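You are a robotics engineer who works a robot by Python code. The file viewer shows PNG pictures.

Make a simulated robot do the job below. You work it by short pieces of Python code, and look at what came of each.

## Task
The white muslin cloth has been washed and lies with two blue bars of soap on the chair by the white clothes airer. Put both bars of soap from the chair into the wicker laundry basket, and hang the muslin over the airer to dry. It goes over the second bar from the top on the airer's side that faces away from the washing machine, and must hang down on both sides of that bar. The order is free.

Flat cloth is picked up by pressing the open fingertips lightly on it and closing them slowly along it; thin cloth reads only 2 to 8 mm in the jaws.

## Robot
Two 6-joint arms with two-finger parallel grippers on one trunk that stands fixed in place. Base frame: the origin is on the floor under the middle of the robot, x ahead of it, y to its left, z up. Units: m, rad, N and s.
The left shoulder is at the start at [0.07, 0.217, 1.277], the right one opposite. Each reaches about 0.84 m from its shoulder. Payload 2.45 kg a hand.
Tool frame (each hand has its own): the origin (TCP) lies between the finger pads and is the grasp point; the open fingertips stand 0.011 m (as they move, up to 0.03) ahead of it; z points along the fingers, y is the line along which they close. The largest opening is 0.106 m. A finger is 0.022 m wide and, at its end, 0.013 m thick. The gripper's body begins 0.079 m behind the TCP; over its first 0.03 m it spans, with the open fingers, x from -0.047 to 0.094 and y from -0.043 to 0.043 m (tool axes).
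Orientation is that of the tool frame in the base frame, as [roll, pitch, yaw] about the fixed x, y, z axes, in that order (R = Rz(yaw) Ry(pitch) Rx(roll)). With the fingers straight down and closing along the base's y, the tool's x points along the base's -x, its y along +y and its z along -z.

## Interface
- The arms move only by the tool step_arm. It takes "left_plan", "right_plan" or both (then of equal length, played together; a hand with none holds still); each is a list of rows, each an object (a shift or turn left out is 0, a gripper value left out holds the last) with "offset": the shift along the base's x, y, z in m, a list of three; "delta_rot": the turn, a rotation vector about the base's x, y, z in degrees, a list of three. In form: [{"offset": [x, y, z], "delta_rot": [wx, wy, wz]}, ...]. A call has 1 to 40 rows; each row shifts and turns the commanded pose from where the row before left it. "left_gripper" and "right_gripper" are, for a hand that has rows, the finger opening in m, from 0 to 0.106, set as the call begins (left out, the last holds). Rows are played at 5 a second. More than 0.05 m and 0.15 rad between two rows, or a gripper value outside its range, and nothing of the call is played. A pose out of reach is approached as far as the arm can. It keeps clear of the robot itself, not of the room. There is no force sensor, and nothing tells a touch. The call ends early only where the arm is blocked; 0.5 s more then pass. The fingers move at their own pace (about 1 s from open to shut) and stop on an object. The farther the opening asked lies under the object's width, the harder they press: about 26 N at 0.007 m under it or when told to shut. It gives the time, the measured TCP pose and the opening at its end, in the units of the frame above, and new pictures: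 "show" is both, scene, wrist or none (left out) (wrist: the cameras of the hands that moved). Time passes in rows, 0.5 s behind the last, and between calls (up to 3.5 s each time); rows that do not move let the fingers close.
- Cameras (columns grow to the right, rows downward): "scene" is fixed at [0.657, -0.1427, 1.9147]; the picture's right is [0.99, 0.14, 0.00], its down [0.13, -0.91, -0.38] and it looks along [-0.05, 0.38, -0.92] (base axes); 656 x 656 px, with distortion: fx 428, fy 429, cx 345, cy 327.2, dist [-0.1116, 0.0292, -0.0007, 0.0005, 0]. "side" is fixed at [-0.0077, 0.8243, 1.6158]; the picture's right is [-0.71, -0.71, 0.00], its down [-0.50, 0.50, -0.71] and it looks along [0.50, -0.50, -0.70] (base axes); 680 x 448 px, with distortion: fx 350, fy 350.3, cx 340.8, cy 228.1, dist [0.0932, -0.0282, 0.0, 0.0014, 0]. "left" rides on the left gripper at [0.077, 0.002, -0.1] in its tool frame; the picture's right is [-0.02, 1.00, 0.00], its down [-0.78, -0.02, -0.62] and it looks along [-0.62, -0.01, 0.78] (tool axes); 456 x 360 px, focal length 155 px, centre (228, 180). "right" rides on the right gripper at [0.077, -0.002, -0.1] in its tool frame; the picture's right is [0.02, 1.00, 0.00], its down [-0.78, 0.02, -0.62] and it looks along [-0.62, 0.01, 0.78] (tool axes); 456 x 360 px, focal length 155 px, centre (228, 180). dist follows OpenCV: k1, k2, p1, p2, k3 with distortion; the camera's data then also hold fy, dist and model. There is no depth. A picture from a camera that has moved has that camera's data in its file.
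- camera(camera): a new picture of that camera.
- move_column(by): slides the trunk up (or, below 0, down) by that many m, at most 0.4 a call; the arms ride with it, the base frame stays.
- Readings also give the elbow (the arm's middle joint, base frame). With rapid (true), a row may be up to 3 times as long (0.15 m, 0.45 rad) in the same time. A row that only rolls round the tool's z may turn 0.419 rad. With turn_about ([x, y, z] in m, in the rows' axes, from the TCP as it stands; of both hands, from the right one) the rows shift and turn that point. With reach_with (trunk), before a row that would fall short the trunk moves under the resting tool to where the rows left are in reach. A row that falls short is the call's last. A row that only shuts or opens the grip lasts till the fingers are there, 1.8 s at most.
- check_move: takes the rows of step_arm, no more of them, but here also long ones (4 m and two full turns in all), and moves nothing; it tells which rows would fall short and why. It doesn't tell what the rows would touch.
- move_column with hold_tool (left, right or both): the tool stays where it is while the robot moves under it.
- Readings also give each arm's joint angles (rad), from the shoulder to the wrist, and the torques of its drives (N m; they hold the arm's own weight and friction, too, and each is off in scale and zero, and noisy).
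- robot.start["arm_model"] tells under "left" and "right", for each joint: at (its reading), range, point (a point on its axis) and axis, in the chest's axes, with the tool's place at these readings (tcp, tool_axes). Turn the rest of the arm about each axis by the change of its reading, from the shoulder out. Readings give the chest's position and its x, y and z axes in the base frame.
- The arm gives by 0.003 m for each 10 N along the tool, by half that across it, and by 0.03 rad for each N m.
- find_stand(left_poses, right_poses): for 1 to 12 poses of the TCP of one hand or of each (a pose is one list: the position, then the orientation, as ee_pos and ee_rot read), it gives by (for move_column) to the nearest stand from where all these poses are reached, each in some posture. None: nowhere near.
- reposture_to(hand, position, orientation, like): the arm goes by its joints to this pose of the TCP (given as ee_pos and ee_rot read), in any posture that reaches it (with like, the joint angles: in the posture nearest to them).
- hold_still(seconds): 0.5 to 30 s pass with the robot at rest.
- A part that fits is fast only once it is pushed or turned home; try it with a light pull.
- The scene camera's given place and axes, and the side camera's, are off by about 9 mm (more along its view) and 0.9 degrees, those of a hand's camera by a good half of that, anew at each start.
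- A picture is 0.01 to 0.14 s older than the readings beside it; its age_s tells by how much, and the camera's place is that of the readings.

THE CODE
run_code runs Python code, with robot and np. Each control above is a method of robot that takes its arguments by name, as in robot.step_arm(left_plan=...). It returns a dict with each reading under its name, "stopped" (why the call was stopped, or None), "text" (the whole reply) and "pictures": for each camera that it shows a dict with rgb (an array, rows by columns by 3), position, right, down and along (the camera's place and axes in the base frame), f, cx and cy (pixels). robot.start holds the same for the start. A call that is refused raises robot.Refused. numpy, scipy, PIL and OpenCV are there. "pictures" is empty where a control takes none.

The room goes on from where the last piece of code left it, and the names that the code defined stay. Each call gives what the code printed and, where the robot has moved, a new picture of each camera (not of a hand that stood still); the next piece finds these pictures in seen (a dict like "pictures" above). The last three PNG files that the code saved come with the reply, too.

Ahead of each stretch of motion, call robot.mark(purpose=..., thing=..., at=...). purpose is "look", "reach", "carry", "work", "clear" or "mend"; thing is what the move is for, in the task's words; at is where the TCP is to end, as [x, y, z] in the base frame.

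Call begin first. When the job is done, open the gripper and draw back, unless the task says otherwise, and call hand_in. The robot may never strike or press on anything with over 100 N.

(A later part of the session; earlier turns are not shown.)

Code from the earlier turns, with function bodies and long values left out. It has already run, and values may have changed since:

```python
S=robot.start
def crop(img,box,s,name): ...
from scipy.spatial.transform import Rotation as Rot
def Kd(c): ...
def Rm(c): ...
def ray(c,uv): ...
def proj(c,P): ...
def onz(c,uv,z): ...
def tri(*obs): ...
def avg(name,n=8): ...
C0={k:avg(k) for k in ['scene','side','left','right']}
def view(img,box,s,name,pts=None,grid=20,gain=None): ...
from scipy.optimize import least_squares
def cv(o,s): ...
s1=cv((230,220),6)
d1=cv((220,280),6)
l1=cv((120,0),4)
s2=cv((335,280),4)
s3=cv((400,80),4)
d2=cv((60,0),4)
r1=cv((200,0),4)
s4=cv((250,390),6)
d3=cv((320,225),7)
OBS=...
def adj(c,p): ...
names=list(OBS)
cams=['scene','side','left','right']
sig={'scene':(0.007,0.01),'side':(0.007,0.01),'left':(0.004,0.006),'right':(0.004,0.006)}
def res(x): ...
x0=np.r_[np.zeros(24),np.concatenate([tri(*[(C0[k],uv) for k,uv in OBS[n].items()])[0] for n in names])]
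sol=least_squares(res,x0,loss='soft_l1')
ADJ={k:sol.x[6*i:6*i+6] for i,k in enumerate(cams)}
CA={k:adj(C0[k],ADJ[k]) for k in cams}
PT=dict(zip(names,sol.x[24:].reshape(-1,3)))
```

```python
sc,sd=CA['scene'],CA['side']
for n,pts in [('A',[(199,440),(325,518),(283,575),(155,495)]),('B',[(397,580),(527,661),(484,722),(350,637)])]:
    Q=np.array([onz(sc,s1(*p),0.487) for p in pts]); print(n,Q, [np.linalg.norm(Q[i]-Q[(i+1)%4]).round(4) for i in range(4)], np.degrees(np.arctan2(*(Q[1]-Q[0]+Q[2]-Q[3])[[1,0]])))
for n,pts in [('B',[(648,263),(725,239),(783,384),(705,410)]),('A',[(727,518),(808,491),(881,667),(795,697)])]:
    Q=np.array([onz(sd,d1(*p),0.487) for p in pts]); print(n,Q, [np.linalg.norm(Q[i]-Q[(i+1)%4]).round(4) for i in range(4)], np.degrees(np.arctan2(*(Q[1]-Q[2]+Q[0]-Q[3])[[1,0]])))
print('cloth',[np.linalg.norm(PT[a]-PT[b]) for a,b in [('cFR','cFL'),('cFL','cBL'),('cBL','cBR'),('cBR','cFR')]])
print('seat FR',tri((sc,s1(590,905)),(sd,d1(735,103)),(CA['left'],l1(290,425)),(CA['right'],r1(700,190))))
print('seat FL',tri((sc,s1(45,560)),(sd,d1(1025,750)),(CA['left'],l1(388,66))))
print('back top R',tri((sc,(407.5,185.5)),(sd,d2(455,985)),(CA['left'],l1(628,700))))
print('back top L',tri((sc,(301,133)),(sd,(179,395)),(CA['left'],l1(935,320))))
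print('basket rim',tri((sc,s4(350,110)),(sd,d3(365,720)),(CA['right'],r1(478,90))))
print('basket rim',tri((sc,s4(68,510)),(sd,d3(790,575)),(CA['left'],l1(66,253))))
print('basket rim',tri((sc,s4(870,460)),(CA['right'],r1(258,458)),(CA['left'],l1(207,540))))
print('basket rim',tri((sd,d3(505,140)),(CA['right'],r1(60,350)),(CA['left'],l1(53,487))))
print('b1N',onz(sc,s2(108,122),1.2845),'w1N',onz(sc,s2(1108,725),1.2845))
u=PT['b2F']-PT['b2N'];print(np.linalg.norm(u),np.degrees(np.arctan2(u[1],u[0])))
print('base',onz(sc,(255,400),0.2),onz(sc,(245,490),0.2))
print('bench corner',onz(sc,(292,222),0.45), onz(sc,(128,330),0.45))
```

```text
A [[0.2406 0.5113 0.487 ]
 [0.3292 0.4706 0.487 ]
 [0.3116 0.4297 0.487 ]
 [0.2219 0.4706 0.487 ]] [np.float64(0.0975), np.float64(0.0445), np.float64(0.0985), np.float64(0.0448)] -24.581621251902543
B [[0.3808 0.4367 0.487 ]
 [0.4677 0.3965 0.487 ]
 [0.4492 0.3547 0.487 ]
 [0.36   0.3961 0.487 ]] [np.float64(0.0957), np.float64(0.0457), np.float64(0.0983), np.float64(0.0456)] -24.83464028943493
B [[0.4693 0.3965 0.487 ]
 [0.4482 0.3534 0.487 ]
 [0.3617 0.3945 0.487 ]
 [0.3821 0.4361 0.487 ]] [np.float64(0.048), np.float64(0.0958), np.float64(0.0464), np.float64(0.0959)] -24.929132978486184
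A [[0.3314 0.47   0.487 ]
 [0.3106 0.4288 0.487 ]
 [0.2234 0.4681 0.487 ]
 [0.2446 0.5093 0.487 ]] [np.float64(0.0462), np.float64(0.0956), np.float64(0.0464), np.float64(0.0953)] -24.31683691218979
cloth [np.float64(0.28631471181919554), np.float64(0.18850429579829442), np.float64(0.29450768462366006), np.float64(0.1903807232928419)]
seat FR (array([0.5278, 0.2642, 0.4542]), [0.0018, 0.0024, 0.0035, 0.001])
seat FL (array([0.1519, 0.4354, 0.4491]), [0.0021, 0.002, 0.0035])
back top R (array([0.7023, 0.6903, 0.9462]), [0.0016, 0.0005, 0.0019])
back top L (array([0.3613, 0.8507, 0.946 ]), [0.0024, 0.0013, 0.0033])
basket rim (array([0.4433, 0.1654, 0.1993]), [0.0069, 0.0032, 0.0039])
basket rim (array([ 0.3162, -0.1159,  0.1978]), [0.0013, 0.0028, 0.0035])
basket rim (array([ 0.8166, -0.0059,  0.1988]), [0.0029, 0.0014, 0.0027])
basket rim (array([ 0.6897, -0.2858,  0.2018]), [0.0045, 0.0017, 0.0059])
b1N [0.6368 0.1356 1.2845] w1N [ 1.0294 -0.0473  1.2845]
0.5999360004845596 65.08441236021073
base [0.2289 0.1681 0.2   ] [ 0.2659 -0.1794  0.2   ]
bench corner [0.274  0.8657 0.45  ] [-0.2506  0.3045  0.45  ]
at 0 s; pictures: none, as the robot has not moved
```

```python
ang=np.radians(65.1); U=np.array([np.cos(ang),np.sin(ang),0]); N=np.array([np.sin(ang),-np.cos(ang),0]); Z=np.array([0,0,1.])
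def W(n,u,z): return n*N+u*U+z*Z
def nuz(p): return np.array([p@N,p@U,p[2]])
AM=S['arm_model']['left']
q_at=np.array(AM['at']); RNG=np.array(AM['range']); PTS=np.array(AM['point']); AX=np.array(AM['axis'])
CH0=np.array(S['chest position']); CHR=np.array(S['chest axes']).T
def fk(q,cz=None,full=False):
    R=np.eye(3);t=np.zeros(3);js=[]
    for i in range(7):
        js.append(R@PTS[i]+t)
        if i==2: continue
        Ri=Rot.from_rotvec(AX[i]/np.linalg.norm(AX[i])*(q[i]-q_at[i])).as_matrix()
        t=t+R@(PTS[i]-Ri@PTS[i]); R=R@Ri
    c=CH0.copy()
    if cz is not None: c[2]=cz
    p=CHR@(R@np.array(AM['tcp'])+t)+c; Rt=CHR@R@np.array(AM['tool_axes']).T
    if full: return p,Rt,np.array([CHR@j+c for j in js])
    return p,Rt
print(fk(S['left_joint angles'],full=True))
idx=[0,1,3,4,5,6]
def ik(p,R,cz,q0):
    def f(x):
        q=np.zeros(7);q[idx]=x;pp,RR=fk(q,cz)
        return np.r_[pp-p,0.2*Rot.from_matrix(RR@R.T).as_rotvec()]
    x0=np.clip(np.array(q0)[idx],RNG[idx,0]+1e-4,RNG[idx,1]-1e-4)
    s=least_squares(f,x0,bounds=(RNG[idx,0],RNG[idx,1]))
    q=np.zeros(7);q[idx]=s.x;return q,np.linalg.norm(s.fun)
def ik_all(p,R,cz,n=25):
    rs=np.random.RandomState(0);out=[]
    for i in range(n):
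        q,e=ik(p,R,cz,RNG[:,0]+rs.rand(7)*(RNG[:,1]-RNG[:,0]))
        if e<1e-3 and not any(np.abs(q-o).max()<0.05 for o in out): out.append(q)
    return out
def Rzy(z,y):
    z=np.array(z,float);z/=np.linalg.norm(z);y=np.array(y,float);y-=z*(y@z);y/=np.linalg.norm(y);return np.array([np.cross(y,z),y,z]).T
Rs=Rzy(-Z,U)
print('bench corner',tri((sc,(292,222)),(CA['left'],l1(745,190))))
for cz in (0.6,0.68,0.76):
  print('cz',cz)
  for n,p,R in [('A',np.r_[PT['soapA'][:2],0.475],Rs),('B',np.r_[PT['soapB'][:2],0.475],Rs),('A up',np.r_[PT['soapA'][:2],0.58],Rs),('bask',W(0.47,0.25,0.04),Rs),('cloth+',W(0.28,0.76,0.47),Rzy(-Z,N)),('cloth-',W(0.28,0.76,0.47),Rzy(-Z,-N))]:
    for q in ik_all(p,R,cz,12): print('  ',n,q,fk(q,cz,True)[2][3])
view(C0['scene']['rgb'],(0,0,330,420),3,'a.png')
```

```text
(array([0.3687, 0.4762, 1.3804]), array([[-1.    ,  0.0012,  0.004 ],
       [ 0.0012,  1.    ,  0.0007],
       [-0.004 ,  0.0007, -1.    ]]), array([[0.0704, 0.148 , 1.2772],
       [0.0704, 0.217 , 1.2773],
       [0.0602, 0.279 , 1.3407],
       [0.0656, 0.4235, 1.4936],
       [0.1572, 0.4541, 1.5405],
       [0.3678, 0.476 , 1.5974],
       [0.368 , 0.476 , 1.5424]]))
bench corner (array([0.2654, 0.8986, 0.4066]), [0.0038, 0.0038])
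cz 0.6
   B [-0.0354  2.0958  0.      1.9468  2.0533 -1.3522 -0.1029] [0.1052 0.4746 0.7485]
   bask [ 0.5625 -0.3373  0.      0.6711 -0.2971 -1.2729 -0.16  ] [0.2452 0.1185 0.3786]
   cloth+ [ 1.5539  0.6148  0.      0.2951  0.0102 -1.8521 -2.6172] [0.314  0.3887 0.6259]
   cloth- [ 1.5481  0.6151  0.      0.3043  0.0137 -1.8566  0.5251] [0.3141 0.3888 0.6245]
cz 0.68
   B [ 0.2483  1.1817  0.      1.9903  1.3139 -1.9544 -0.016 ] [0.1268 0.4924 0.5783]
   B [-0.1811  1.9594  0.      1.9903  1.8562 -1.2489 -0.0258] [0.1198 0.4924 0.7861]
   cloth+ [ 1.2718  0.6368  0.      0.488   0.1814 -1.812  -2.5768] [0.3078 0.394  0.6382]
   cloth- [ 1.2697  0.6369  0.      0.4914  0.1828 -1.8136  0.5656] [0.3077 0.394  0.6377]
cz 0.76
   B [ 0.0662  1.0998  0.      1.9662  1.1553 -1.8085 -0.0735] [0.1088 0.4822 0.6276]
   cloth+ [ 1.19    0.6217  0.      0.3714  0.2186 -1.6262 -2.5799] [0.306  0.3903 0.698 ]
   cloth- [ 1.1865  0.6219  0.      0.3768  0.2207 -1.6286  0.5628] [0.3057 0.3904 0.6971]
at 0 s; pictures: a.png
```

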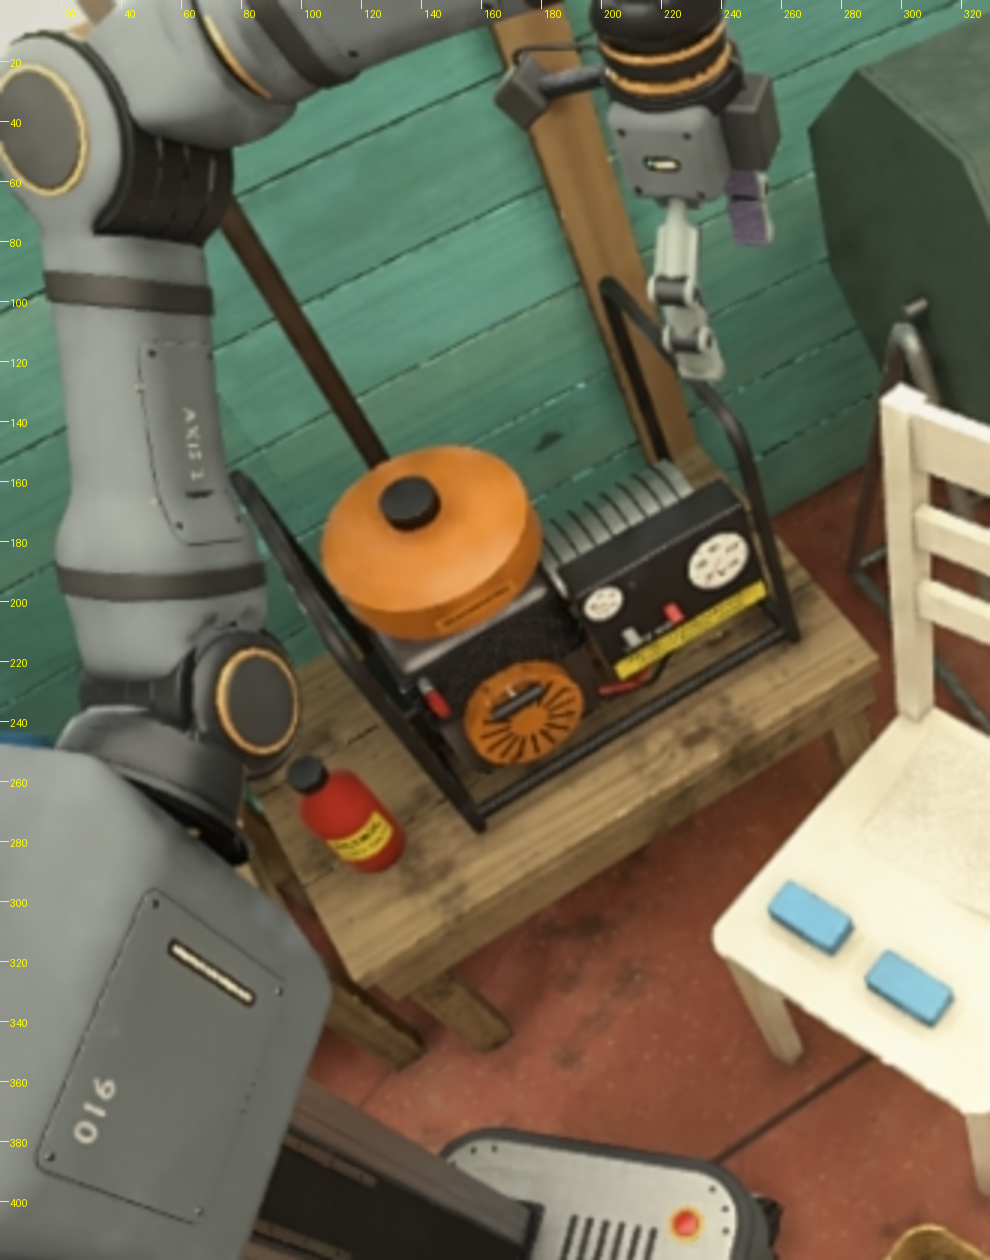

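```python
def Rt(tau,yaw=0):  # fingers lean toward +N by tau, closing along U, then yawed
    t=np.radians(tau); return Rot.from_euler('z',yaw,degrees=True).as_matrix()@Rzy(-Z*np.cos(t)+N*np.sin(t),U)
def Rc(theta,yaw=0):  # cloth hand: camera toward -U, fingers theta below horizontal toward +N
    t=np.radians(theta); z=N*np.cos(t)-Z*np.sin(t); x=-U
    return Rot.from_euler('z',yaw,degrees=True).as_matrix()@np.array([x,np.cross(z,x),z]).T
def eul(R): return Rot.from_matrix(R).as_euler('xyz').tolist()
def show(n,p,R,cz,q0=None):
    qs=ik_all(p,R,cz,10) if q0 is None else [q for q,e in [ik(p,R,cz,q0)] if e<1e-3]
    if not qs: print(n,cz,'none')
    for q in qs:
        J=fk(q,cz,True)[2]; print(n,cz,q.round(2),'elb',J[3].round(3),'wr nuz',nuz(J[5]).round(3))
A=PT['soapA'];B=PT['soapB']
print(nuz(A),nuz(B),[nuz(PT[k]) for k in('cFR','cFL','cBL','cBR','b2N','b2F','b1F')])
q0=[0.3,0.6,0,1.0,0.5,-1.3,0]
for cz in (1.05,1.1,1.15):
    show('A',np.r_[A[:2],0.49],Rt(15),cz,q0); show('Aup',np.r_[A[:2],0.58],Rt(15),cz,q0)
for cz in (0.55,0.58,0.61):
    show('PA',W(0.55,0.225,0.05),Rt(15,-15),cz,[0.6,-0.3,0,0.6,-0.3,-1.2,0])
    show('PB',W(0.43,0.235,0.05),Rc(90),cz,[0.6,-0.3,0,0.6,-0.3,-1.2,1.4])
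for cz in (0.8,0.85,0.9):
    show('B',np.r_[B[:2],0.49],Rt(0),cz,q0); show('Bup',np.r_[B[:2],0.57],Rt(0),cz,q0)
for cz in (0.8,0.85,0.9):
    show('C',W(0.28,0.755,0.485),Rc(90),cz,q0); show('Cup',W(0.28,0.72,0.6),Rc(90),cz,q0)
for cz in (1.1,1.2,1.3):
    show('H0',W(0.42,0.54,1.15),Rc(20),cz); show('H1',W(0.60,0.54,1.15),Rc(15),cz); show('H2',W(0.68,0.54,1.06),Rc(30),cz)
print('basket floor',[nuz(onz(sc,s4(*p),0.012)).round(3) for p in [(240,330),(590,310),(720,660),(260,640)]])
print('basket rim',[nuz(onz(sc,s4(*p),0.2)).round(3) for p in [(180,320),(610,275),(760,680),(260,675)]])
```

```text
[0.0521 0.5427 0.488 ] [0.209  0.5335 0.4866] [array([0.3106, 0.6657, 0.4621]), array([0.0244, 0.6685, 0.4574]), array([0.0135, 0.8566, 0.464 ]), array([0.308 , 0.8561, 0.4645]), array([0.6036, 0.3889, 1.053 ]), array([0.6038, 0.9888, 1.0525]), array([0.5193, 0.9931, 1.2845])]
A 1.05 [-0.75  1.07  0.    1.61  1.22 -0.6  -0.52] elb [-0.005  0.479  0.927] wr nuz [-0.004  0.543  0.7  ]
Aup 1.05 none
A 1.1 [-0.56  0.82  0.    1.41  1.13 -0.7  -0.74] elb [-0.012  0.434  0.912] wr nuz [-0.004  0.543  0.7  ]
Aup 1.1 none
A 1.15 [-0.39  0.66  0.    1.16  1.1  -0.7  -0.95] elb [0.009 0.399 0.921] wr nuz [-0.004  0.543  0.7  ]
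Aup 1.15 [-0.71  1.01  0.    1.57  1.2  -0.63 -0.57] elb [-0.01   0.469  1.011] wr nuz [-0.004  0.543  0.79 ]
PA 0.55 [ 0.61 -0.39  0.    0.75 -0.2  -1.16 -0.45] elb [0.252 0.105 0.341] wr nuz [0.496 0.24  0.26 ]
PB 0.55 none
PA 0.58 [ 0.69 -0.36  0.    0.53 -0.18 -1.02 -0.42] elb [0.27  0.112 0.384] wr nuz [0.496 0.24  0.26 ]
PB 0.58 none
PA 0.61 none
PB 0.61 [ 0.33 -0.38  0.    1.   -0.37 -1.37  1.34] elb [0.187 0.106 0.359] wr nuz [0.43  0.235 0.267]
B 0.8 [ 0.03  1.04  0.    1.94  1.08 -1.79 -0.11] elb [0.105 0.474 0.651] wr nuz [0.209 0.533 0.707]
Bup 0.8 [ 0.18  1.18  0.    1.99  1.28 -1.89 -0.03] elb [0.119 0.492 0.694] wr nuz [0.209 0.533 0.787]
B 0.85 [-0.01  0.91  0.    1.88  0.93 -1.75 -0.19] elb [0.098 0.452 0.667] wr nuz [0.209 0.533 0.707]
Bup 0.85 [ 0.07  1.11  0.    1.97  1.17 -1.81 -0.07] elb [0.11  0.484 0.721] wr nuz [0.209 0.533 0.787]
B 0.9 [-0.04  0.78  0.    1.8   0.79 -1.69 -0.28] elb [0.092 0.426 0.688] wr nuz [0.209 0.533 0.707]
Bup 0.9 [ 0.01  0.99  0.    1.92  1.02 -1.77 -0.14] elb [0.102 0.466 0.737] wr nuz [0.209 0.533 0.787]
C 0.8 [ 1.12  0.62  0.    0.4   0.25 -1.6   0.58] elb [0.302 0.389 0.722] wr nuz [0.28  0.755 0.702]
Cup 0.8 none
C 0.85 none
Cup 0.85 [ 0.92  0.66  0.    0.92  0.41 -1.92  0.73] elb [0.275 0.4   0.732] wr nuz [0.28  0.72  0.817]
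C 0.9 none
Cup 0.9 [ 0.85  0.65  0.    0.87  0.42 -1.81  0.72] elb [0.269 0.396 0.767] wr nuz [0.28  0.72  0.817]
H0 1.1 [ 0.73  0.91  0.    1.87  1.24 -1.23  1.53] elb [0.214 0.452 0.983] wr nuz [0.216 0.54  1.224]
H0 1.1 [-0.05  2.23  0.    1.87  0.03  0.22 -2.6 ] elb [0.109 0.452 1.281] wr nuz [0.216 0.54  1.224]
H1 1.1 [ 1.09  0.26  0.    1.28  0.74 -1.17  1.17] elb [0.339 0.294 0.994] wr nuz [0.39  0.54  1.206]
H2 1.1 [ 1.38  0.11  0.    0.59  0.56 -1.05  1.  ] elb [0.366 0.25  1.072] wr nuz [0.492 0.54  1.169]
H0 1.2 [ 0.35  1.08  0.    1.95 -1.84  0.85 -1.63] elb [0.146 0.479 1.078] wr nuz [0.216 0.54  1.224]
H0 1.2 [ 0.35  1.08  0.    1.95  1.31 -0.85  1.51] elb [0.146 0.479 1.078] wr nuz [0.216 0.54  1.224]
H0 1.2 [-0.21  2.06  0.    1.95 -2.44 -0.08 -0.34] elb [0.129 0.479 1.331] wr nuz [0.216 0.54  1.224]
H1 1.2 [ 0.86  0.27  0.    1.34  0.81 -1.02  1.09] elb [0.307 0.298 1.036] wr nuz [0.39  0.54  1.206]
H2 1.2 [ 1.19  0.11  0.    0.63 -2.52  0.93 -2.23] elb [0.356 0.251 1.117] wr nuz [0.492 0.54  1.168]
H2 1.2 [ 1.19  0.11  0.    0.63  0.62 -0.93  0.91] elb [0.356 0.251 1.117] wr nuz [0.492 0.54  1.169]
H0 1.3 [ 0.11  1.01  0.    1.92 -1.87  0.65 -1.77] elb [0.117 0.469 1.146] wr nuz [0.216 0.54  1.224]
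H0 1.3 [ 0.11  1.01  0.    1.92  1.27 -0.65  1.37] elb [0.117 0.469 1.146] wr nuz [0.216 0.54  1.224]
H0 1.3 [-0.53  2.13  0.    1.92 -1.37 -0.34 -1.46] elb [0.177 0.469 1.422] wr nuz [0.216 0.54  1.224]
H1 1.3 [ 0.7   0.26  0.    1.29 -2.24  0.85 -2.21] elb [0.277 0.295 1.099] wr nuz [0.39  0.54  1.206]
H1 1.3 [ 0.7   0.26  0.    1.29  0.9  -0.85  0.93] elb [0.277 0.295 1.099] wr nuz [0.39  0.54  1.206]
H2 1.3 [ 1.17  0.11  0.    0.35 -2.34  0.7  -2.49] elb [0.355 0.249 1.214] wr nuz [0.492 0.54  1.168]
H2 1.3 [ 1.18  0.11  0.    0.34  0.8  -0.69  0.65] elb [0.355 0.249 1.214] wr nuz [0.492 0.54  1.169]
basket floor [array([0.328, 0.188, 0.012]), array([0.531, 0.34 , 0.012]), array([0.739, 0.188, 0.012]), array([0.465, 0.022, 0.012])]
basket rim [array([0.324, 0.167, 0.2  ]), array([0.542, 0.347, 0.2  ]), array([0.758, 0.188, 0.2  ]), array([0.496, 0.017, 0.2  ])]
at 0 s; pictures: none, as the robot has not moved
```

```python
RA=Rt(-12)
pA0=np.r_[A[:2],0.80]+N*0.012
qA0,e=ik(pA0,RA,1.277,[0,0.8,0,1.6,0.9,-1.5,0]);print(qA0,e)
qs=np.array(S['left_joint angles'])
for s in np.linspace(0,1,11):
    p,R,J=fk(qs+(qA0-qs)*s,1.277,True);print(round(s,1),p.round(3),nuz(p).round(2),'z',R[:,2].round(2),'elb',J[3].round(2),'wr',J[5].round(2))
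for cz in (0.62,0.64,0.66):
  for z in (0.045,0.10):
    show('PA',W(0.435,0.21,z),Rt(-12,90),cz,[0.6,-0.3,0,0.6,-0.3,-1.2,1.4])
print(robot.find_stand(left_poses=[list(pA0)+eul(RA)]))
print(robot.find_stand(left_poses=[list(W(0.435,0.21,0.045))+eul(Rt(-12,90))]))
print(robot.find_stand(left_poses=[list(W(0.557,0.236,0.045))+eul(Rt(20,-15))]))
```

```text
[-0.4817  1.1026  0.      1.7884  0.9684 -1.4006 -0.2132] 7.148737640066547e-11
0.0 [0.369 0.476 1.381] [0.13 0.59 1.38] z [ 0.  0. -1.] elb [0.07 0.42 1.49] wr [0.37 0.48 1.6 ]
0.1 [0.382 0.503 1.319] [0.14 0.62 1.32] z [-0.05  0.02 -1.  ] elb [0.08 0.45 1.47] wr [0.39 0.5  1.54]
0.2 [0.391 0.523 1.256] [0.13 0.64 1.26] z [-0.11  0.03 -0.99] elb [0.1  0.47 1.43] wr [0.41 0.52 1.47]
0.3 [0.393 0.537 1.19 ] [0.13 0.65 1.19] z [-0.15  0.05 -0.99] elb [0.1  0.49 1.4 ] wr [0.43 0.53 1.4 ]
0.4 [0.39  0.544 1.125] [0.12 0.66 1.13] z [-0.18  0.07 -0.98] elb [0.11 0.5  1.36] wr [0.43 0.53 1.34]
0.5 [0.382 0.545 1.061] [0.12 0.66 1.06] z [-0.21  0.08 -0.98] elb [0.11 0.51 1.32] wr [0.43 0.53 1.27]
0.6 [0.37 0.54 1.  ] [0.11 0.65 1.  ] z [-0.22  0.09 -0.97] elb [0.1  0.51 1.28] wr [0.42 0.52 1.21]
0.7 [0.353 0.528 0.942] [0.1  0.63 0.94] z [-0.22  0.09 -0.97] elb [0.09 0.51 1.24] wr [0.4  0.51 1.15]
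0.8 [0.333 0.512 0.889] [0.09 0.6  0.89] z [-0.22  0.1  -0.97] elb [0.08 0.51 1.21] wr [0.38 0.49 1.1 ]
0.9 [0.311 0.49  0.841] [0.08 0.58 0.84] z [-0.21  0.09 -0.97] elb [0.06 0.5  1.17] wr [0.36 0.47 1.05]
1.0 [0.287 0.465 0.8  ] [0.06 0.54 0.8 ] z [-0.19  0.09 -0.98] elb [0.03 0.48 1.14] wr [0.33 0.45 1.01]
PA 0.62 [ 0.41 -0.32  0.    0.86 -0.1  -1.34  1.3 ] elb [0.209 0.122 0.373] wr nuz [0.435 0.255 0.257]
PA 0.62 [ 0.33 -0.37  0.    1.12 -0.15 -1.54  1.28] elb [0.189 0.109 0.368] wr nuz [0.435 0.255 0.312]
PA 0.64 [ 0.45 -0.31  0.    0.72 -0.08 -1.25  1.31] elb [0.222 0.127 0.399] wr nuz [0.435 0.255 0.257]
PA 0.64 [ 0.35 -0.35  0.    1.04 -0.13 -1.47  1.29] elb [0.194 0.114 0.389] wr nuz [0.435 0.255 0.312]
PA 0.66 [ 0.54 -0.29  0.    0.52 -0.05 -1.14  1.32] elb [0.242 0.132 0.43 ] wr nuz [0.435 0.255 0.257]
PA 0.66 [ 0.38 -0.34  0.    0.94 -0.11 -1.4   1.3 ] elb [0.202 0.119 0.41 ] wr nuz [0.435 0.255 0.312]
{'stopped': None, 'text': 'by: 0.0', 'by': 0.0, 'pictures': {}}
{'stopped': None, 'text': 'by: None', 'by': None, 'pictures': {}}
{'stopped': None, 'text': 'by: None', 'by': None, 'pictures': {}}
at 0 s; pictures: scene, side
```

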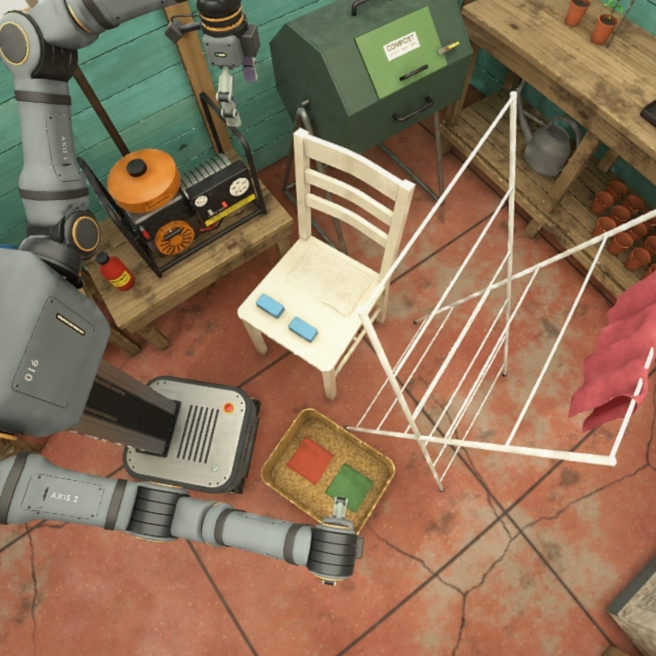

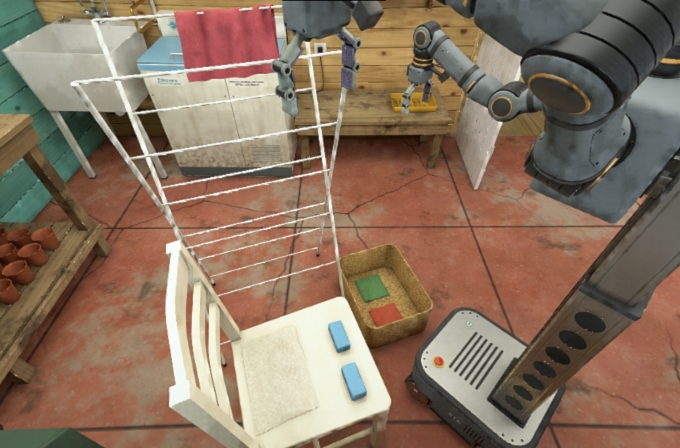

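```python
def fs(p,R,h='left'): return robot.find_stand(**{h+'_poses':[[float(x) for x in p]+eul(R)]})['by']
for R,nm in [(Rt(0),'vert'),(Rt(25,-65),'tilt25 to -y'),(Rt(40,-65),'tilt40 to -y')]:
    print(nm)
    for y in (0.2,0.15,0.1,0.05,0.0,-0.05):
        print(y,[fs(np.array([x,y,0.045]),R) for x in (0.42,0.48,0.54,0.6)])
```

```text
vert
0.2 [-0.6, -0.6, -0.7, None]
0.15 [-0.6, -0.6, -0.7, None]
0.1 [None, None, None, None]
0.05 [None, None, None, None]
0.0 [None, None, None, None]
-0.05 [None, None, None, None]
tilt25 to -y
0.2 [-0.7, -0.7, -0.7, None]
0.15 [-0.6, None, -0.7, None]
0.1 [-0.6, None, -0.7, None]
0.05 [-0.6, None, -0.7, None]
0.0 [None, None, None, None]
-0.05 [None, None, None, None]
tilt40 to -y
0.2 [-0.7, -0.7, None, None]
0.15 [-0.7, -0.7, None, None]
0.1 [-0.6, None, None, None]
0.05 [-0.6, None, None, None]
0.0 [-0.6, None, None, None]
-0.05 [None, None, None, None]
at 0 s; pictures: scene, side
```

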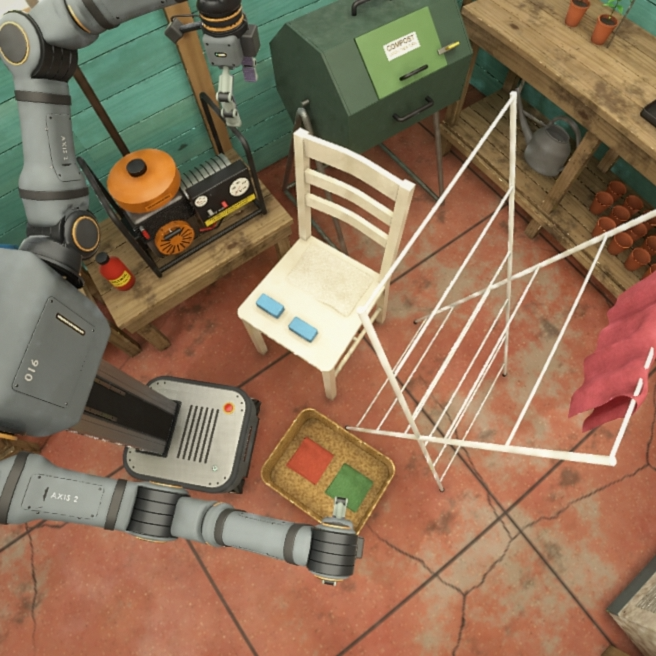

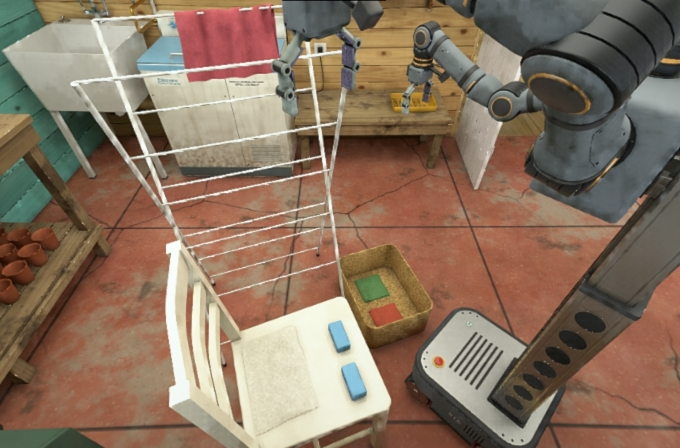

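```python
def pose(r,h='left'): return np.array(r[h+'_ee_pos']),Rot.from_euler('xyz',r[h+'_ee_rot']).as_matrix()
def row(p0,R0,p1,R1): return {'offset':[float(x) for x in p1-p0],'delta_rot':[float(x) for x in np.degrees(Rot.from_matrix(R1@R0.T).as_rotvec())]}
p0,R0=pose(S)
for tgt,R in [(W(0.435,0.21,0.045+0.637),Rt(-12,90)),(W(0.435,0.21,0.045),Rt(-12,90))]:
    print(robot.check_move(left_plan=[row(p0,R0,tgt,R)])['text']);print()
print(robot.check_move(left_plan=[row(p0,R0,pA0,RA)])['text'])
for x,z in [(0.42,0.7),(0.5,0.7),(0.55,0.8),(0.6,0.9),(0.65,1.0)]:
    print(x,z,[(y,fs(np.array([x,y,z]),Rt(15,25))) for y in (0.14,0.12,0.1,0.08,0.05,0.02)])
```

```text
left hand would fall short: row 1 (row 1: joint 2 at its end (1 is at the shoulder); short by 0.523 m and 0.716 rad; no clear posture reaches the last pose from here; with reach_with the robot looks for a place from which the rows are in reach)

left hand would fall short: row 1 (row 1: joint 2 at its end (1 is at the shoulder); short by 0.927 m and 0.75 rad; the last pose is in reach with the trunk moved by -0.6 m; with reach_with the robot looks for a place from which the rows are in reach)

left hand would fall short: row 1 (row 1: joint 5 at its end (1 is at the shoulder); short by 0.465 m and 0.384 rad; another posture of the arm reaches the last pose; with reach_with the robot looks for a place from which the rows are in reach)
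0.42 0.7 [(0.14, 0.1), (0.12, None), (0.1, None), (0.08, None), (0.05, None), (0.02, None)]
0.5 0.7 [(0.14, None), (0.12, None), (0.1, None), (0.08, None), (0.05, None), (0.02, None)]
0.55 0.8 [(0.14, 0.1), (0.12, None), (0.1, None), (0.08, None), (0.05, None), (0.02, None)]
0.6 0.9 [(0.14, -0.1), (0.12, None), (0.1, None), (0.08, None), (0.05, None), (0.02, None)]
0.65 1.0 [(0.14, 0.0), (0.12, 0.0), (0.1, 0.0), (0.08, -0.1), (0.05, None), (0.02, None)]
at 0 s; pictures: scene, side
```

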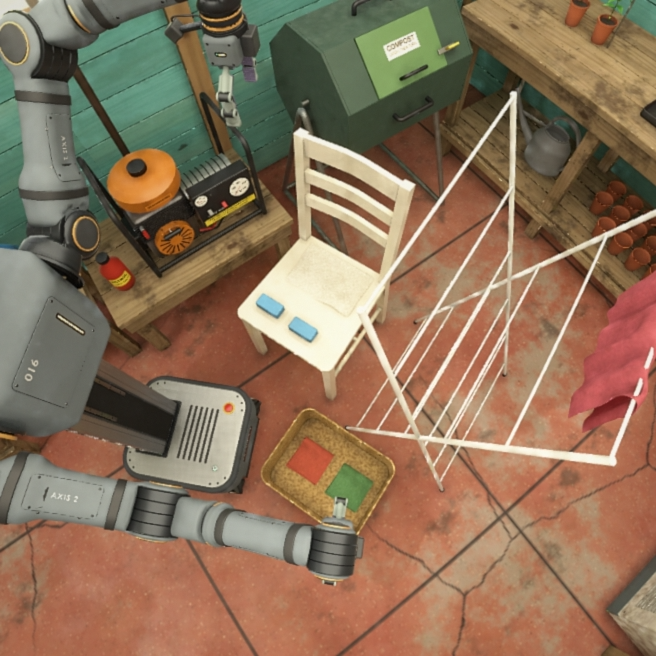

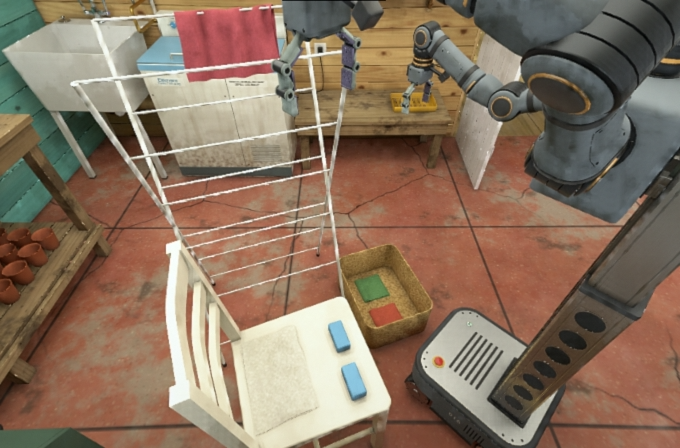

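```python
M=np.diag([1,-1,1.])
def mir(p,R): return M@p, M@R@M
pr,Rr=pose(S,'right')
def chk_m(p,R,cz):
    P=p+np.array([0,0,1.2768-cz]); P,RR=mir(P,R)
    mid=P.copy(); mid[1]=-0.217
    t=robot.check_move(right_plan=[row(pr,Rr,mid,RR),row(mid,RR,P,RR)])['text']
    q,e=ik(p,R,cz,[0.6,-0.2,0,0.6,-0.3,-1.2,0.5])
    print(p.round(3),cz,q.round(2),round(e,3),t[:230])
for cz in (0.58,0.64,0.67):
    chk_m(W(0.435,0.21,0.045),Rt(-12,90),cz)
for y in (0.16,0.13,0.10,0.07,0.04):
    chk_m(np.array([0.49,y,0.045]),Rt(0,25),0.64)
for y in (0.16,0.13,0.10,0.07,0.04):
    chk_m(np.array([0.58,y,0.045]),Rt(0,25),0.54)
```

```text
[0.483 0.007 0.045] 0.58 [ 0.35 -0.36  0.    1.06 -0.14 -1.49  1.29] 0.0 right hand would fall short: row 2 (row 2: the arm would meet the robot's body; short by 0.097 m and 0.0 rad; no clear posture reaches the last pose from here; it does with the tool turned by [0.489, -0.175, -0.07] rad about the b
[0.483 0.007 0.045] 0.64 [ 0.45 -0.31  0.    0.72 -0.08 -1.25  1.31] 0.0 right hand would fall short: row 2 (row 2: the arm would meet the robot's body; short by 0.075 m and 0.0 rad; no clear posture reaches the last pose from here; with reach_with the robot looks for a place from which the rows are in
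[0.483 0.007 0.045] 0.67 [ 0.62 -0.28  0.    0.35 -0.03 -1.04  1.32] 0.0 right hand would fall short: row 2 (row 2: the arm would meet the robot's body; short by 0.044 m and 0.0 rad; no clear posture reaches the last pose from here; with reach_with the robot looks for a place from which the rows are in
[0.49  0.16  0.045] 0.64 [ 0.29 -0.12  0.    1.04 -0.12 -1.33  0.06] 0.0 every row is in reach
[0.49  0.13  0.045] 0.64 [ 0.31 -0.18  0.    1.01 -0.17 -1.32  0.1 ] 0.0 right hand would fall short: row 2 (row 2: the arm would meet the robot's body; short by 0.004 m and 0.0 rad; the last pose is in reach with the trunk moved by 0.05 m; with reach_with the robot looks for a place from which the row
[0.49  0.1   0.045] 0.64 [ 0.32 -0.23  0.    0.96 -0.23 -1.3   0.14] 0.0 right hand would fall short: row 2 (row 2: the arm would meet the robot's body; short by 0.035 m and 0.0 rad; the last pose is in reach with the trunk moved by 0.05 m; with reach_with the robot looks for a place from which the row
[0.49  0.07  0.045] 0.64 [ 0.35 -0.29  0.    0.9  -0.28 -1.28  0.19] 0.0 right hand would fall short: row 2 (row 2: the arm would meet the robot's body; short by 0.065 m and 0.0 rad; no clear posture reaches the last pose from here; it does with the tool turned by [0.367, -0.367, 0.0] rad about the bas
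[0.49  0.04  0.045] 0.64 [ 0.39 -0.33  0.    0.82 -0.33 -1.25  0.24] 0.0 right hand would fall short: row 2 (row 2: the arm would meet the robot's body; short by 0.094 m and 0.0 rad; no clear posture reaches the last pose from here; with reach_with the robot looks for a place from which the rows are in
[0.58  0.16  0.045] 0.54 [ 0.6  -0.11  0.    0.91 -0.09 -1.51  0.07] 0.0 every row is in reach
[0.58  0.13  0.045] 0.54 [ 0.61 -0.17  0.    0.87 -0.14 -1.49  0.11] 0.0 every row is in reach
[0.58  0.1   0.045] 0.54 [ 0.64 -0.22  0.    0.82 -0.18 -1.47  0.15] 0.0 every row is in reach
[0.58  0.07  0.045] 0.54 [ 0.67 -0.27  0.    0.75 -0.21 -1.44  0.2 ] 0.0 every row is in reach
[0.58  0.04  0.045] 0.54 [ 0.72 -0.31  0.    0.64 -0.24 -1.39  0.26] 0.0 right hand would fall short: row 2 (row 2: the arm would meet the robot's body; short by 0.03 m and 0.0 rad; no clear posture reaches the last pose from here; with reach_with the robot looks for a place from which the rows are in
at 0 s; pictures: scene, side
```

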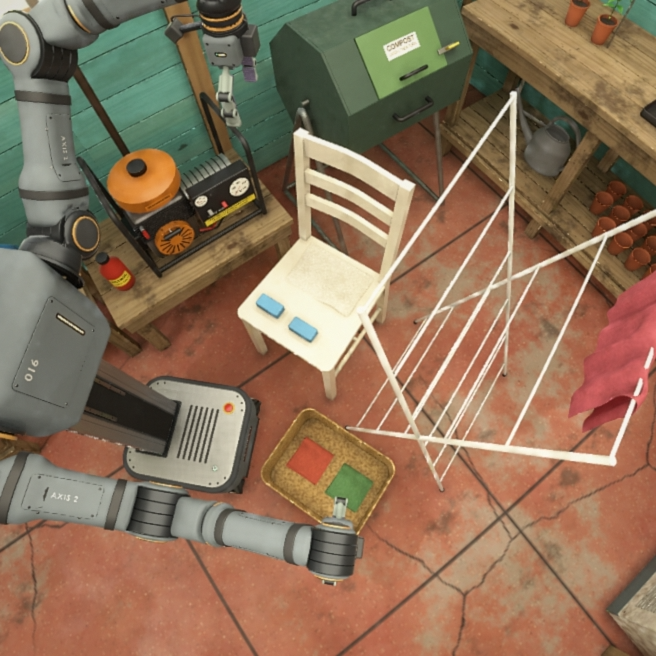

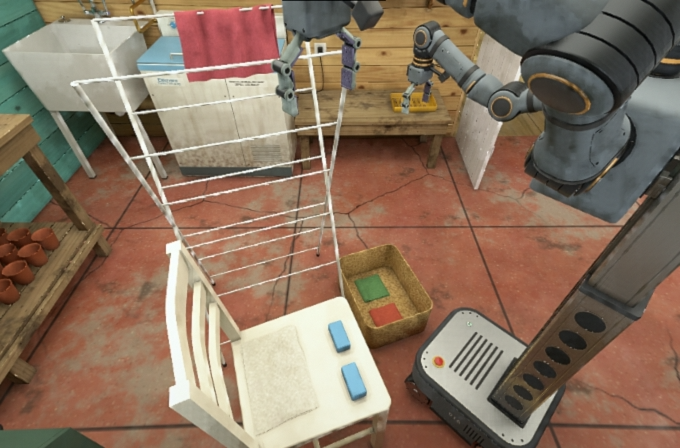

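```python
def chk_q(q):
    p,R=fk(q,1.2768); P,RR=mir(p,R)
    q2=np.array(q);q2[1]=0; pm,Rm_=mir(*fk(q2,1.2768))
    rows=[row(pr,Rr,pm,Rm_)]; a,b=pm,Rm_
    for s in (0.33,0.66,1):
        q3=np.array(q);q3[1]*=s; c,d=mir(*fk(q3,1.2768)); rows.append(row(a,b,c,d));a,b=c,d
    return robot.check_move(right_plan=rows)['text']
for q1 in (0.5,0.6,0.7,0.8,0.9):
    out=[]
    for q2 in (-0.2,-0.24,-0.28,-0.32,-0.36,-0.39):
        t=chk_q([q1,q2,0,0.7,0,-1.2,1.0]); out.append((q2,'ok' if t.startswith('every') else t[40:95]))
        if not t.startswith('every'): break
    print(q1,out[-2:])
view(C0['scene']['rgb'],(240,480,380,600),7,'a.png')
view(C0['scene']['rgb'],(150,0,280,135),7,'b.png')
view(C0['side']['rgb'],(260,0,470,130),5,'c.png')
```

```text
0.5 [(-0.2, 'ok'), (-0.24, "4: the arm would meet the robot's body; short by 0.019 ")]
0.6 [(-0.24, 'ok'), (-0.28, "4: the arm would meet the robot's body; short by 0.024 ")]
0.7 [(-0.24, 'ok'), (-0.28, "4: the arm would meet the robot's body; short by 0.003 ")]
0.8 [(-0.28, 'ok'), (-0.32, "4: the arm would meet the robot's body; short by 0.013 ")]
0.9 [(-0.32, 'ok'), (-0.36, "4: the arm would meet the robot's body; short by 0.029 ")]
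at 0 s; pictures: scene, side, a.png, b.png, c.png
```

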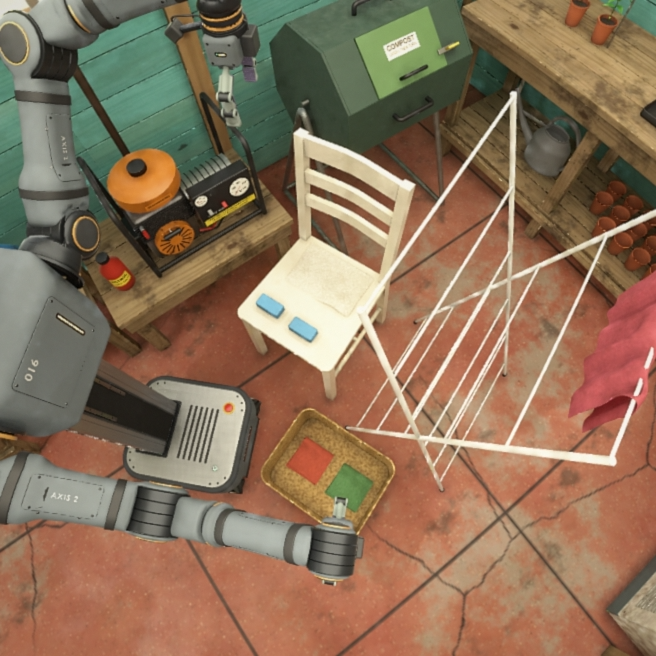

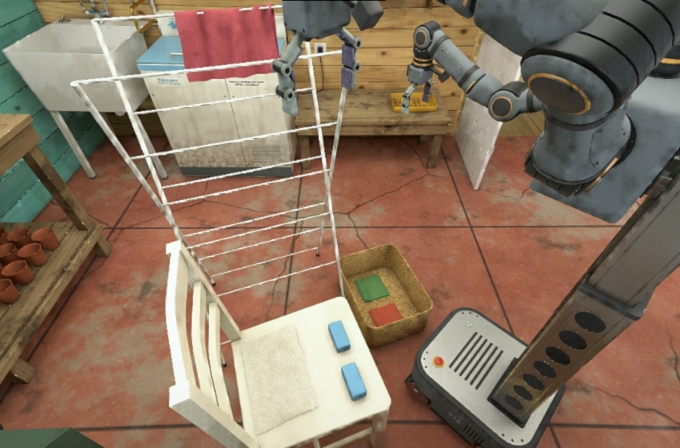

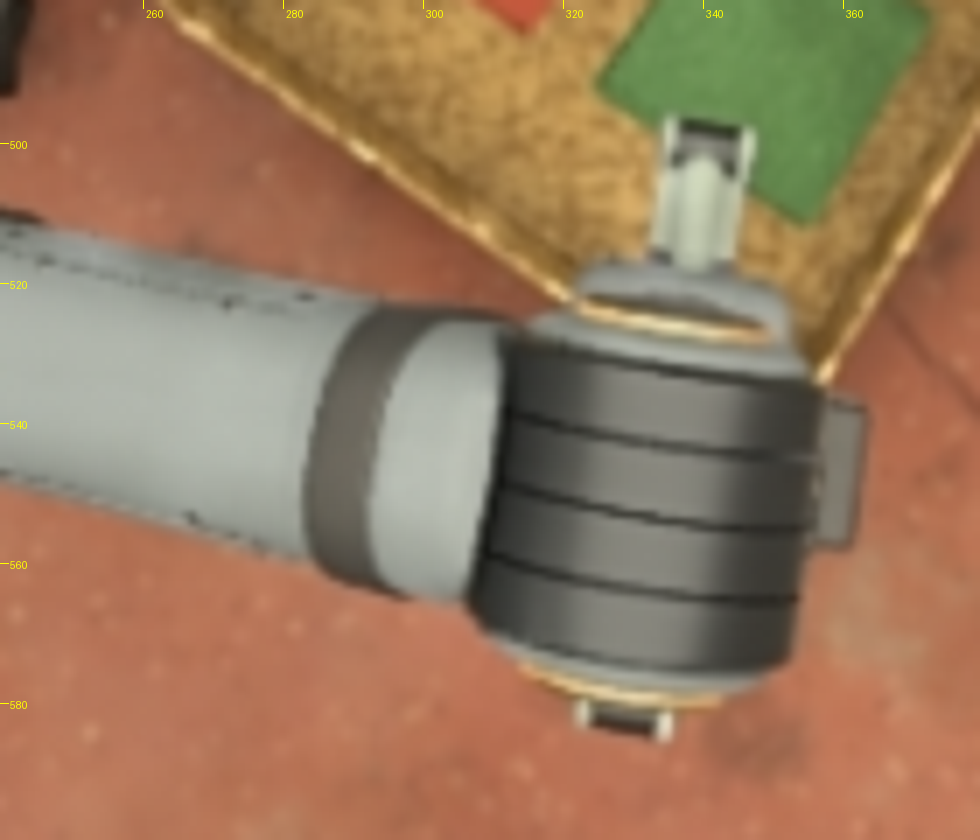

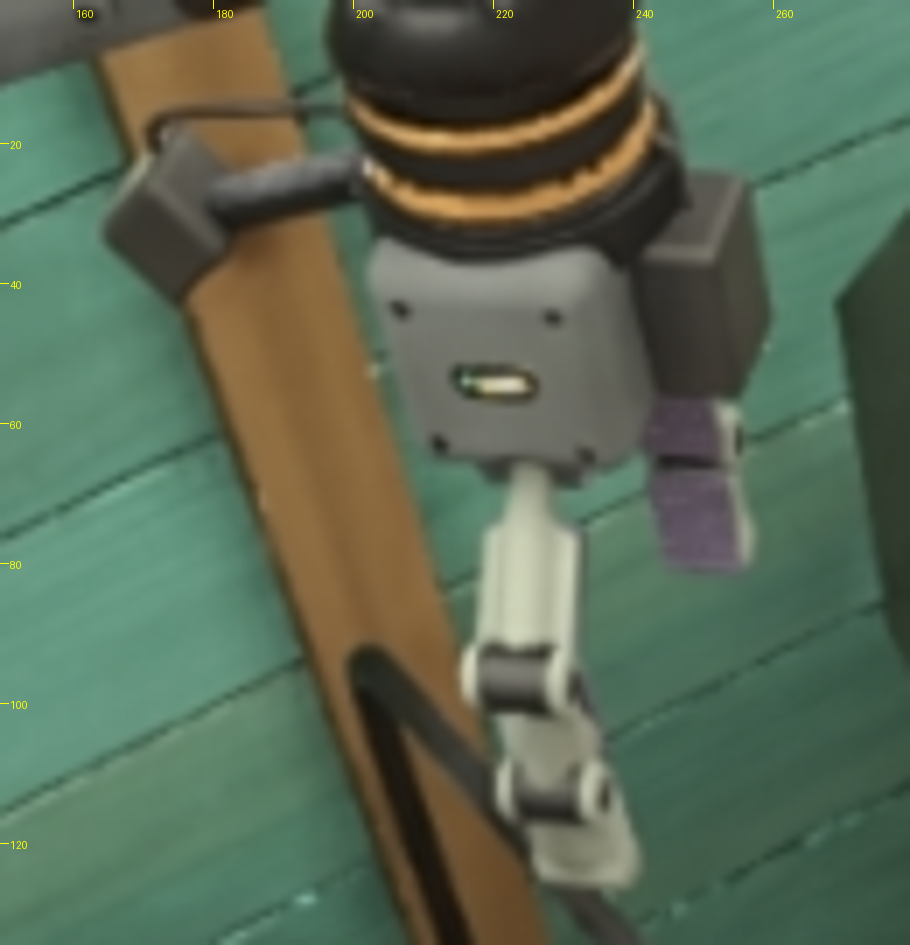

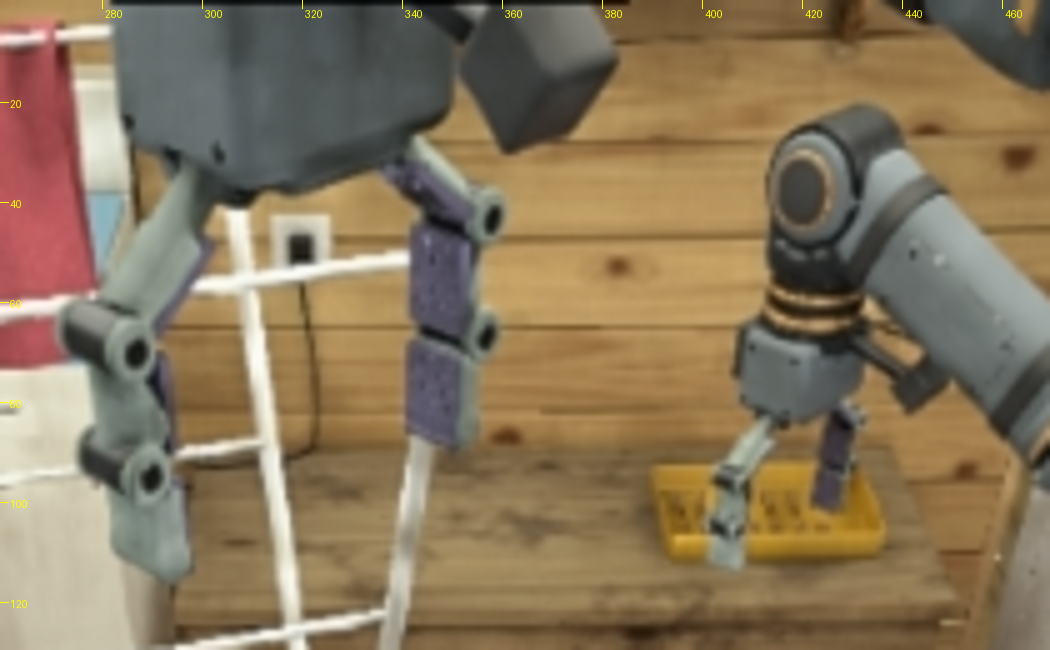

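```python
RA=Rt(-18)
pA0=np.r_[A[:2],0.80]+N*0.012
qA0,e=ik(pA0,RA,1.277,[0,0.8,0,1.6,0.9,-1.5,0]);print(qA0,e)
def rep(r):
    p,R=pose(r); print('t',r.get('time_s'),'stopped',r['stopped'],'p',p,'nuz',nuz(p),'w',r['left_width'],'cz',r['chest position'][2],'q',r['left_joint angles'],'tq',r['left_joint torques'])
    global LAST; LAST=r
robot.mark(purpose='reach',thing='first blue bar of soap',at=[float(A[0]),float(A[1]),0.49])
r=robot.reposture_to(hand='left',position=pA0.tolist(),orientation=eul(RA),like=qA0.tolist()); rep(r); print(r['text'])
H1=avg('left',4)
```

```text
[-0.3448  0.9376  0.      1.7387  0.807  -1.6294 -0.2869] 1.364573399192449e-11
t 3.6 stopped None p [0.2873 0.4661 0.7987] nuz [0.0643 0.5437 0.7987] w 0.1059 cz 1.2767 q [-0.358, 0.953, 0.0, 1.756, 0.815, -1.623, -0.274] tq [3.33, 16.02, 0.23, 4.9, -0.06, -0.51, -0.05]
time_s: 3.6
left_ee_pos: [0.2873, 0.4661, 0.7987]
left_ee_rot: [3.139, -0.316, 2.705]
left_width: 0.1059
left_joint angles: [-0.358, 0.953, 0.0, 1.756, 0.815, -1.623, -0.274]
left_joint torques: [3.33, 16.02, 0.23, 4.9, -0.06, -0.51, -0.05]
left_elbow: [0.0383, 0.4597, 1.1062]
right_ee_pos: [0.6415, -0.2154, 1.0268]
right_ee_rot: [-3.141, -0.003, -3.141]
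right_width: 0.1059
right_joint angles: [0.977, 0.0, 0.0, 1.031, -0.002, -2.009, 0.0]
right_joint torques: [26.57, 2.45, 1.4, 7.32, -0.26, 0.01, 0.19]
right_elbow: [0.3321, -0.2168, 1.1357]
trunk travel left (down, up): [-0.75, 0.19]
chest position: [0.004, 0.0017, 1.2767]
chest axes: [[1.0, 0.0, -0.0028], [0.0, 1.0, -0.0011], [0.0028, 0.0011, 1.0]]
at 4 s; pictures: scene, left, side
```

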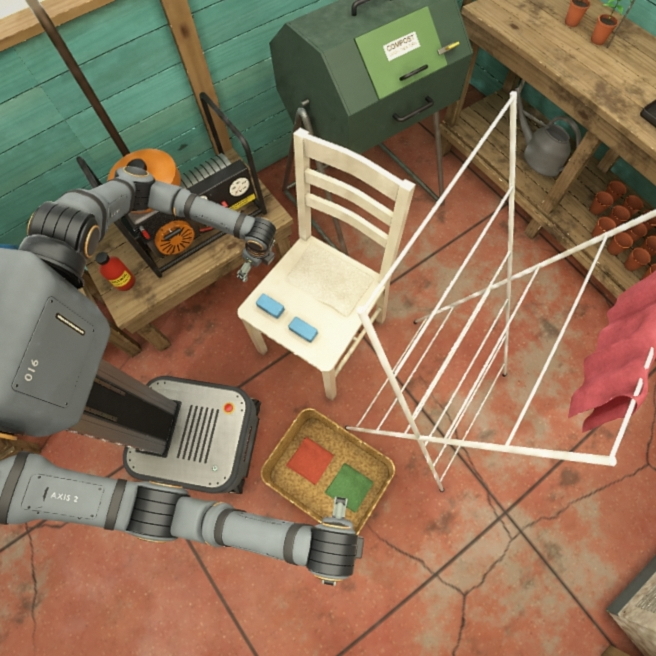

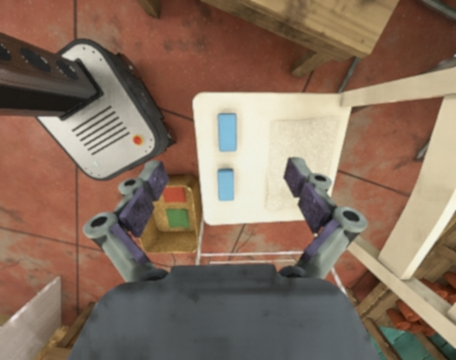

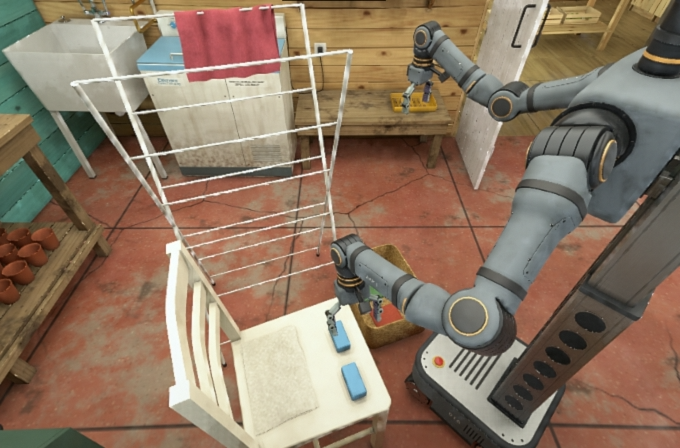

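```python
r=robot.move_column(by=-0.22); rep(r)
H2=avg('left',4)
for H,nm in((H1,'a.png'),(H2,'b.png')):
    view(H['rgb'],(130,40,400,260),4,nm,pts=proj(H,[PT[k] for k in('soapA','soapB','cFR','cFL','cBL','cBR')])-0.5)
```

```text
t 6.7 stopped None p [0.2877 0.4661 0.5799] nuz [0.0647 0.5439 0.5799] w 0.1059 cz 1.0582 q [-0.356, 0.948, 0.0, 1.751, 0.81, -1.623, -0.278] tq [3.89, 14.96, -0.07, 4.26, -0.27, -0.4, -0.03]
at 7 s; pictures: scene, right, left, side, a.png, b.png
```

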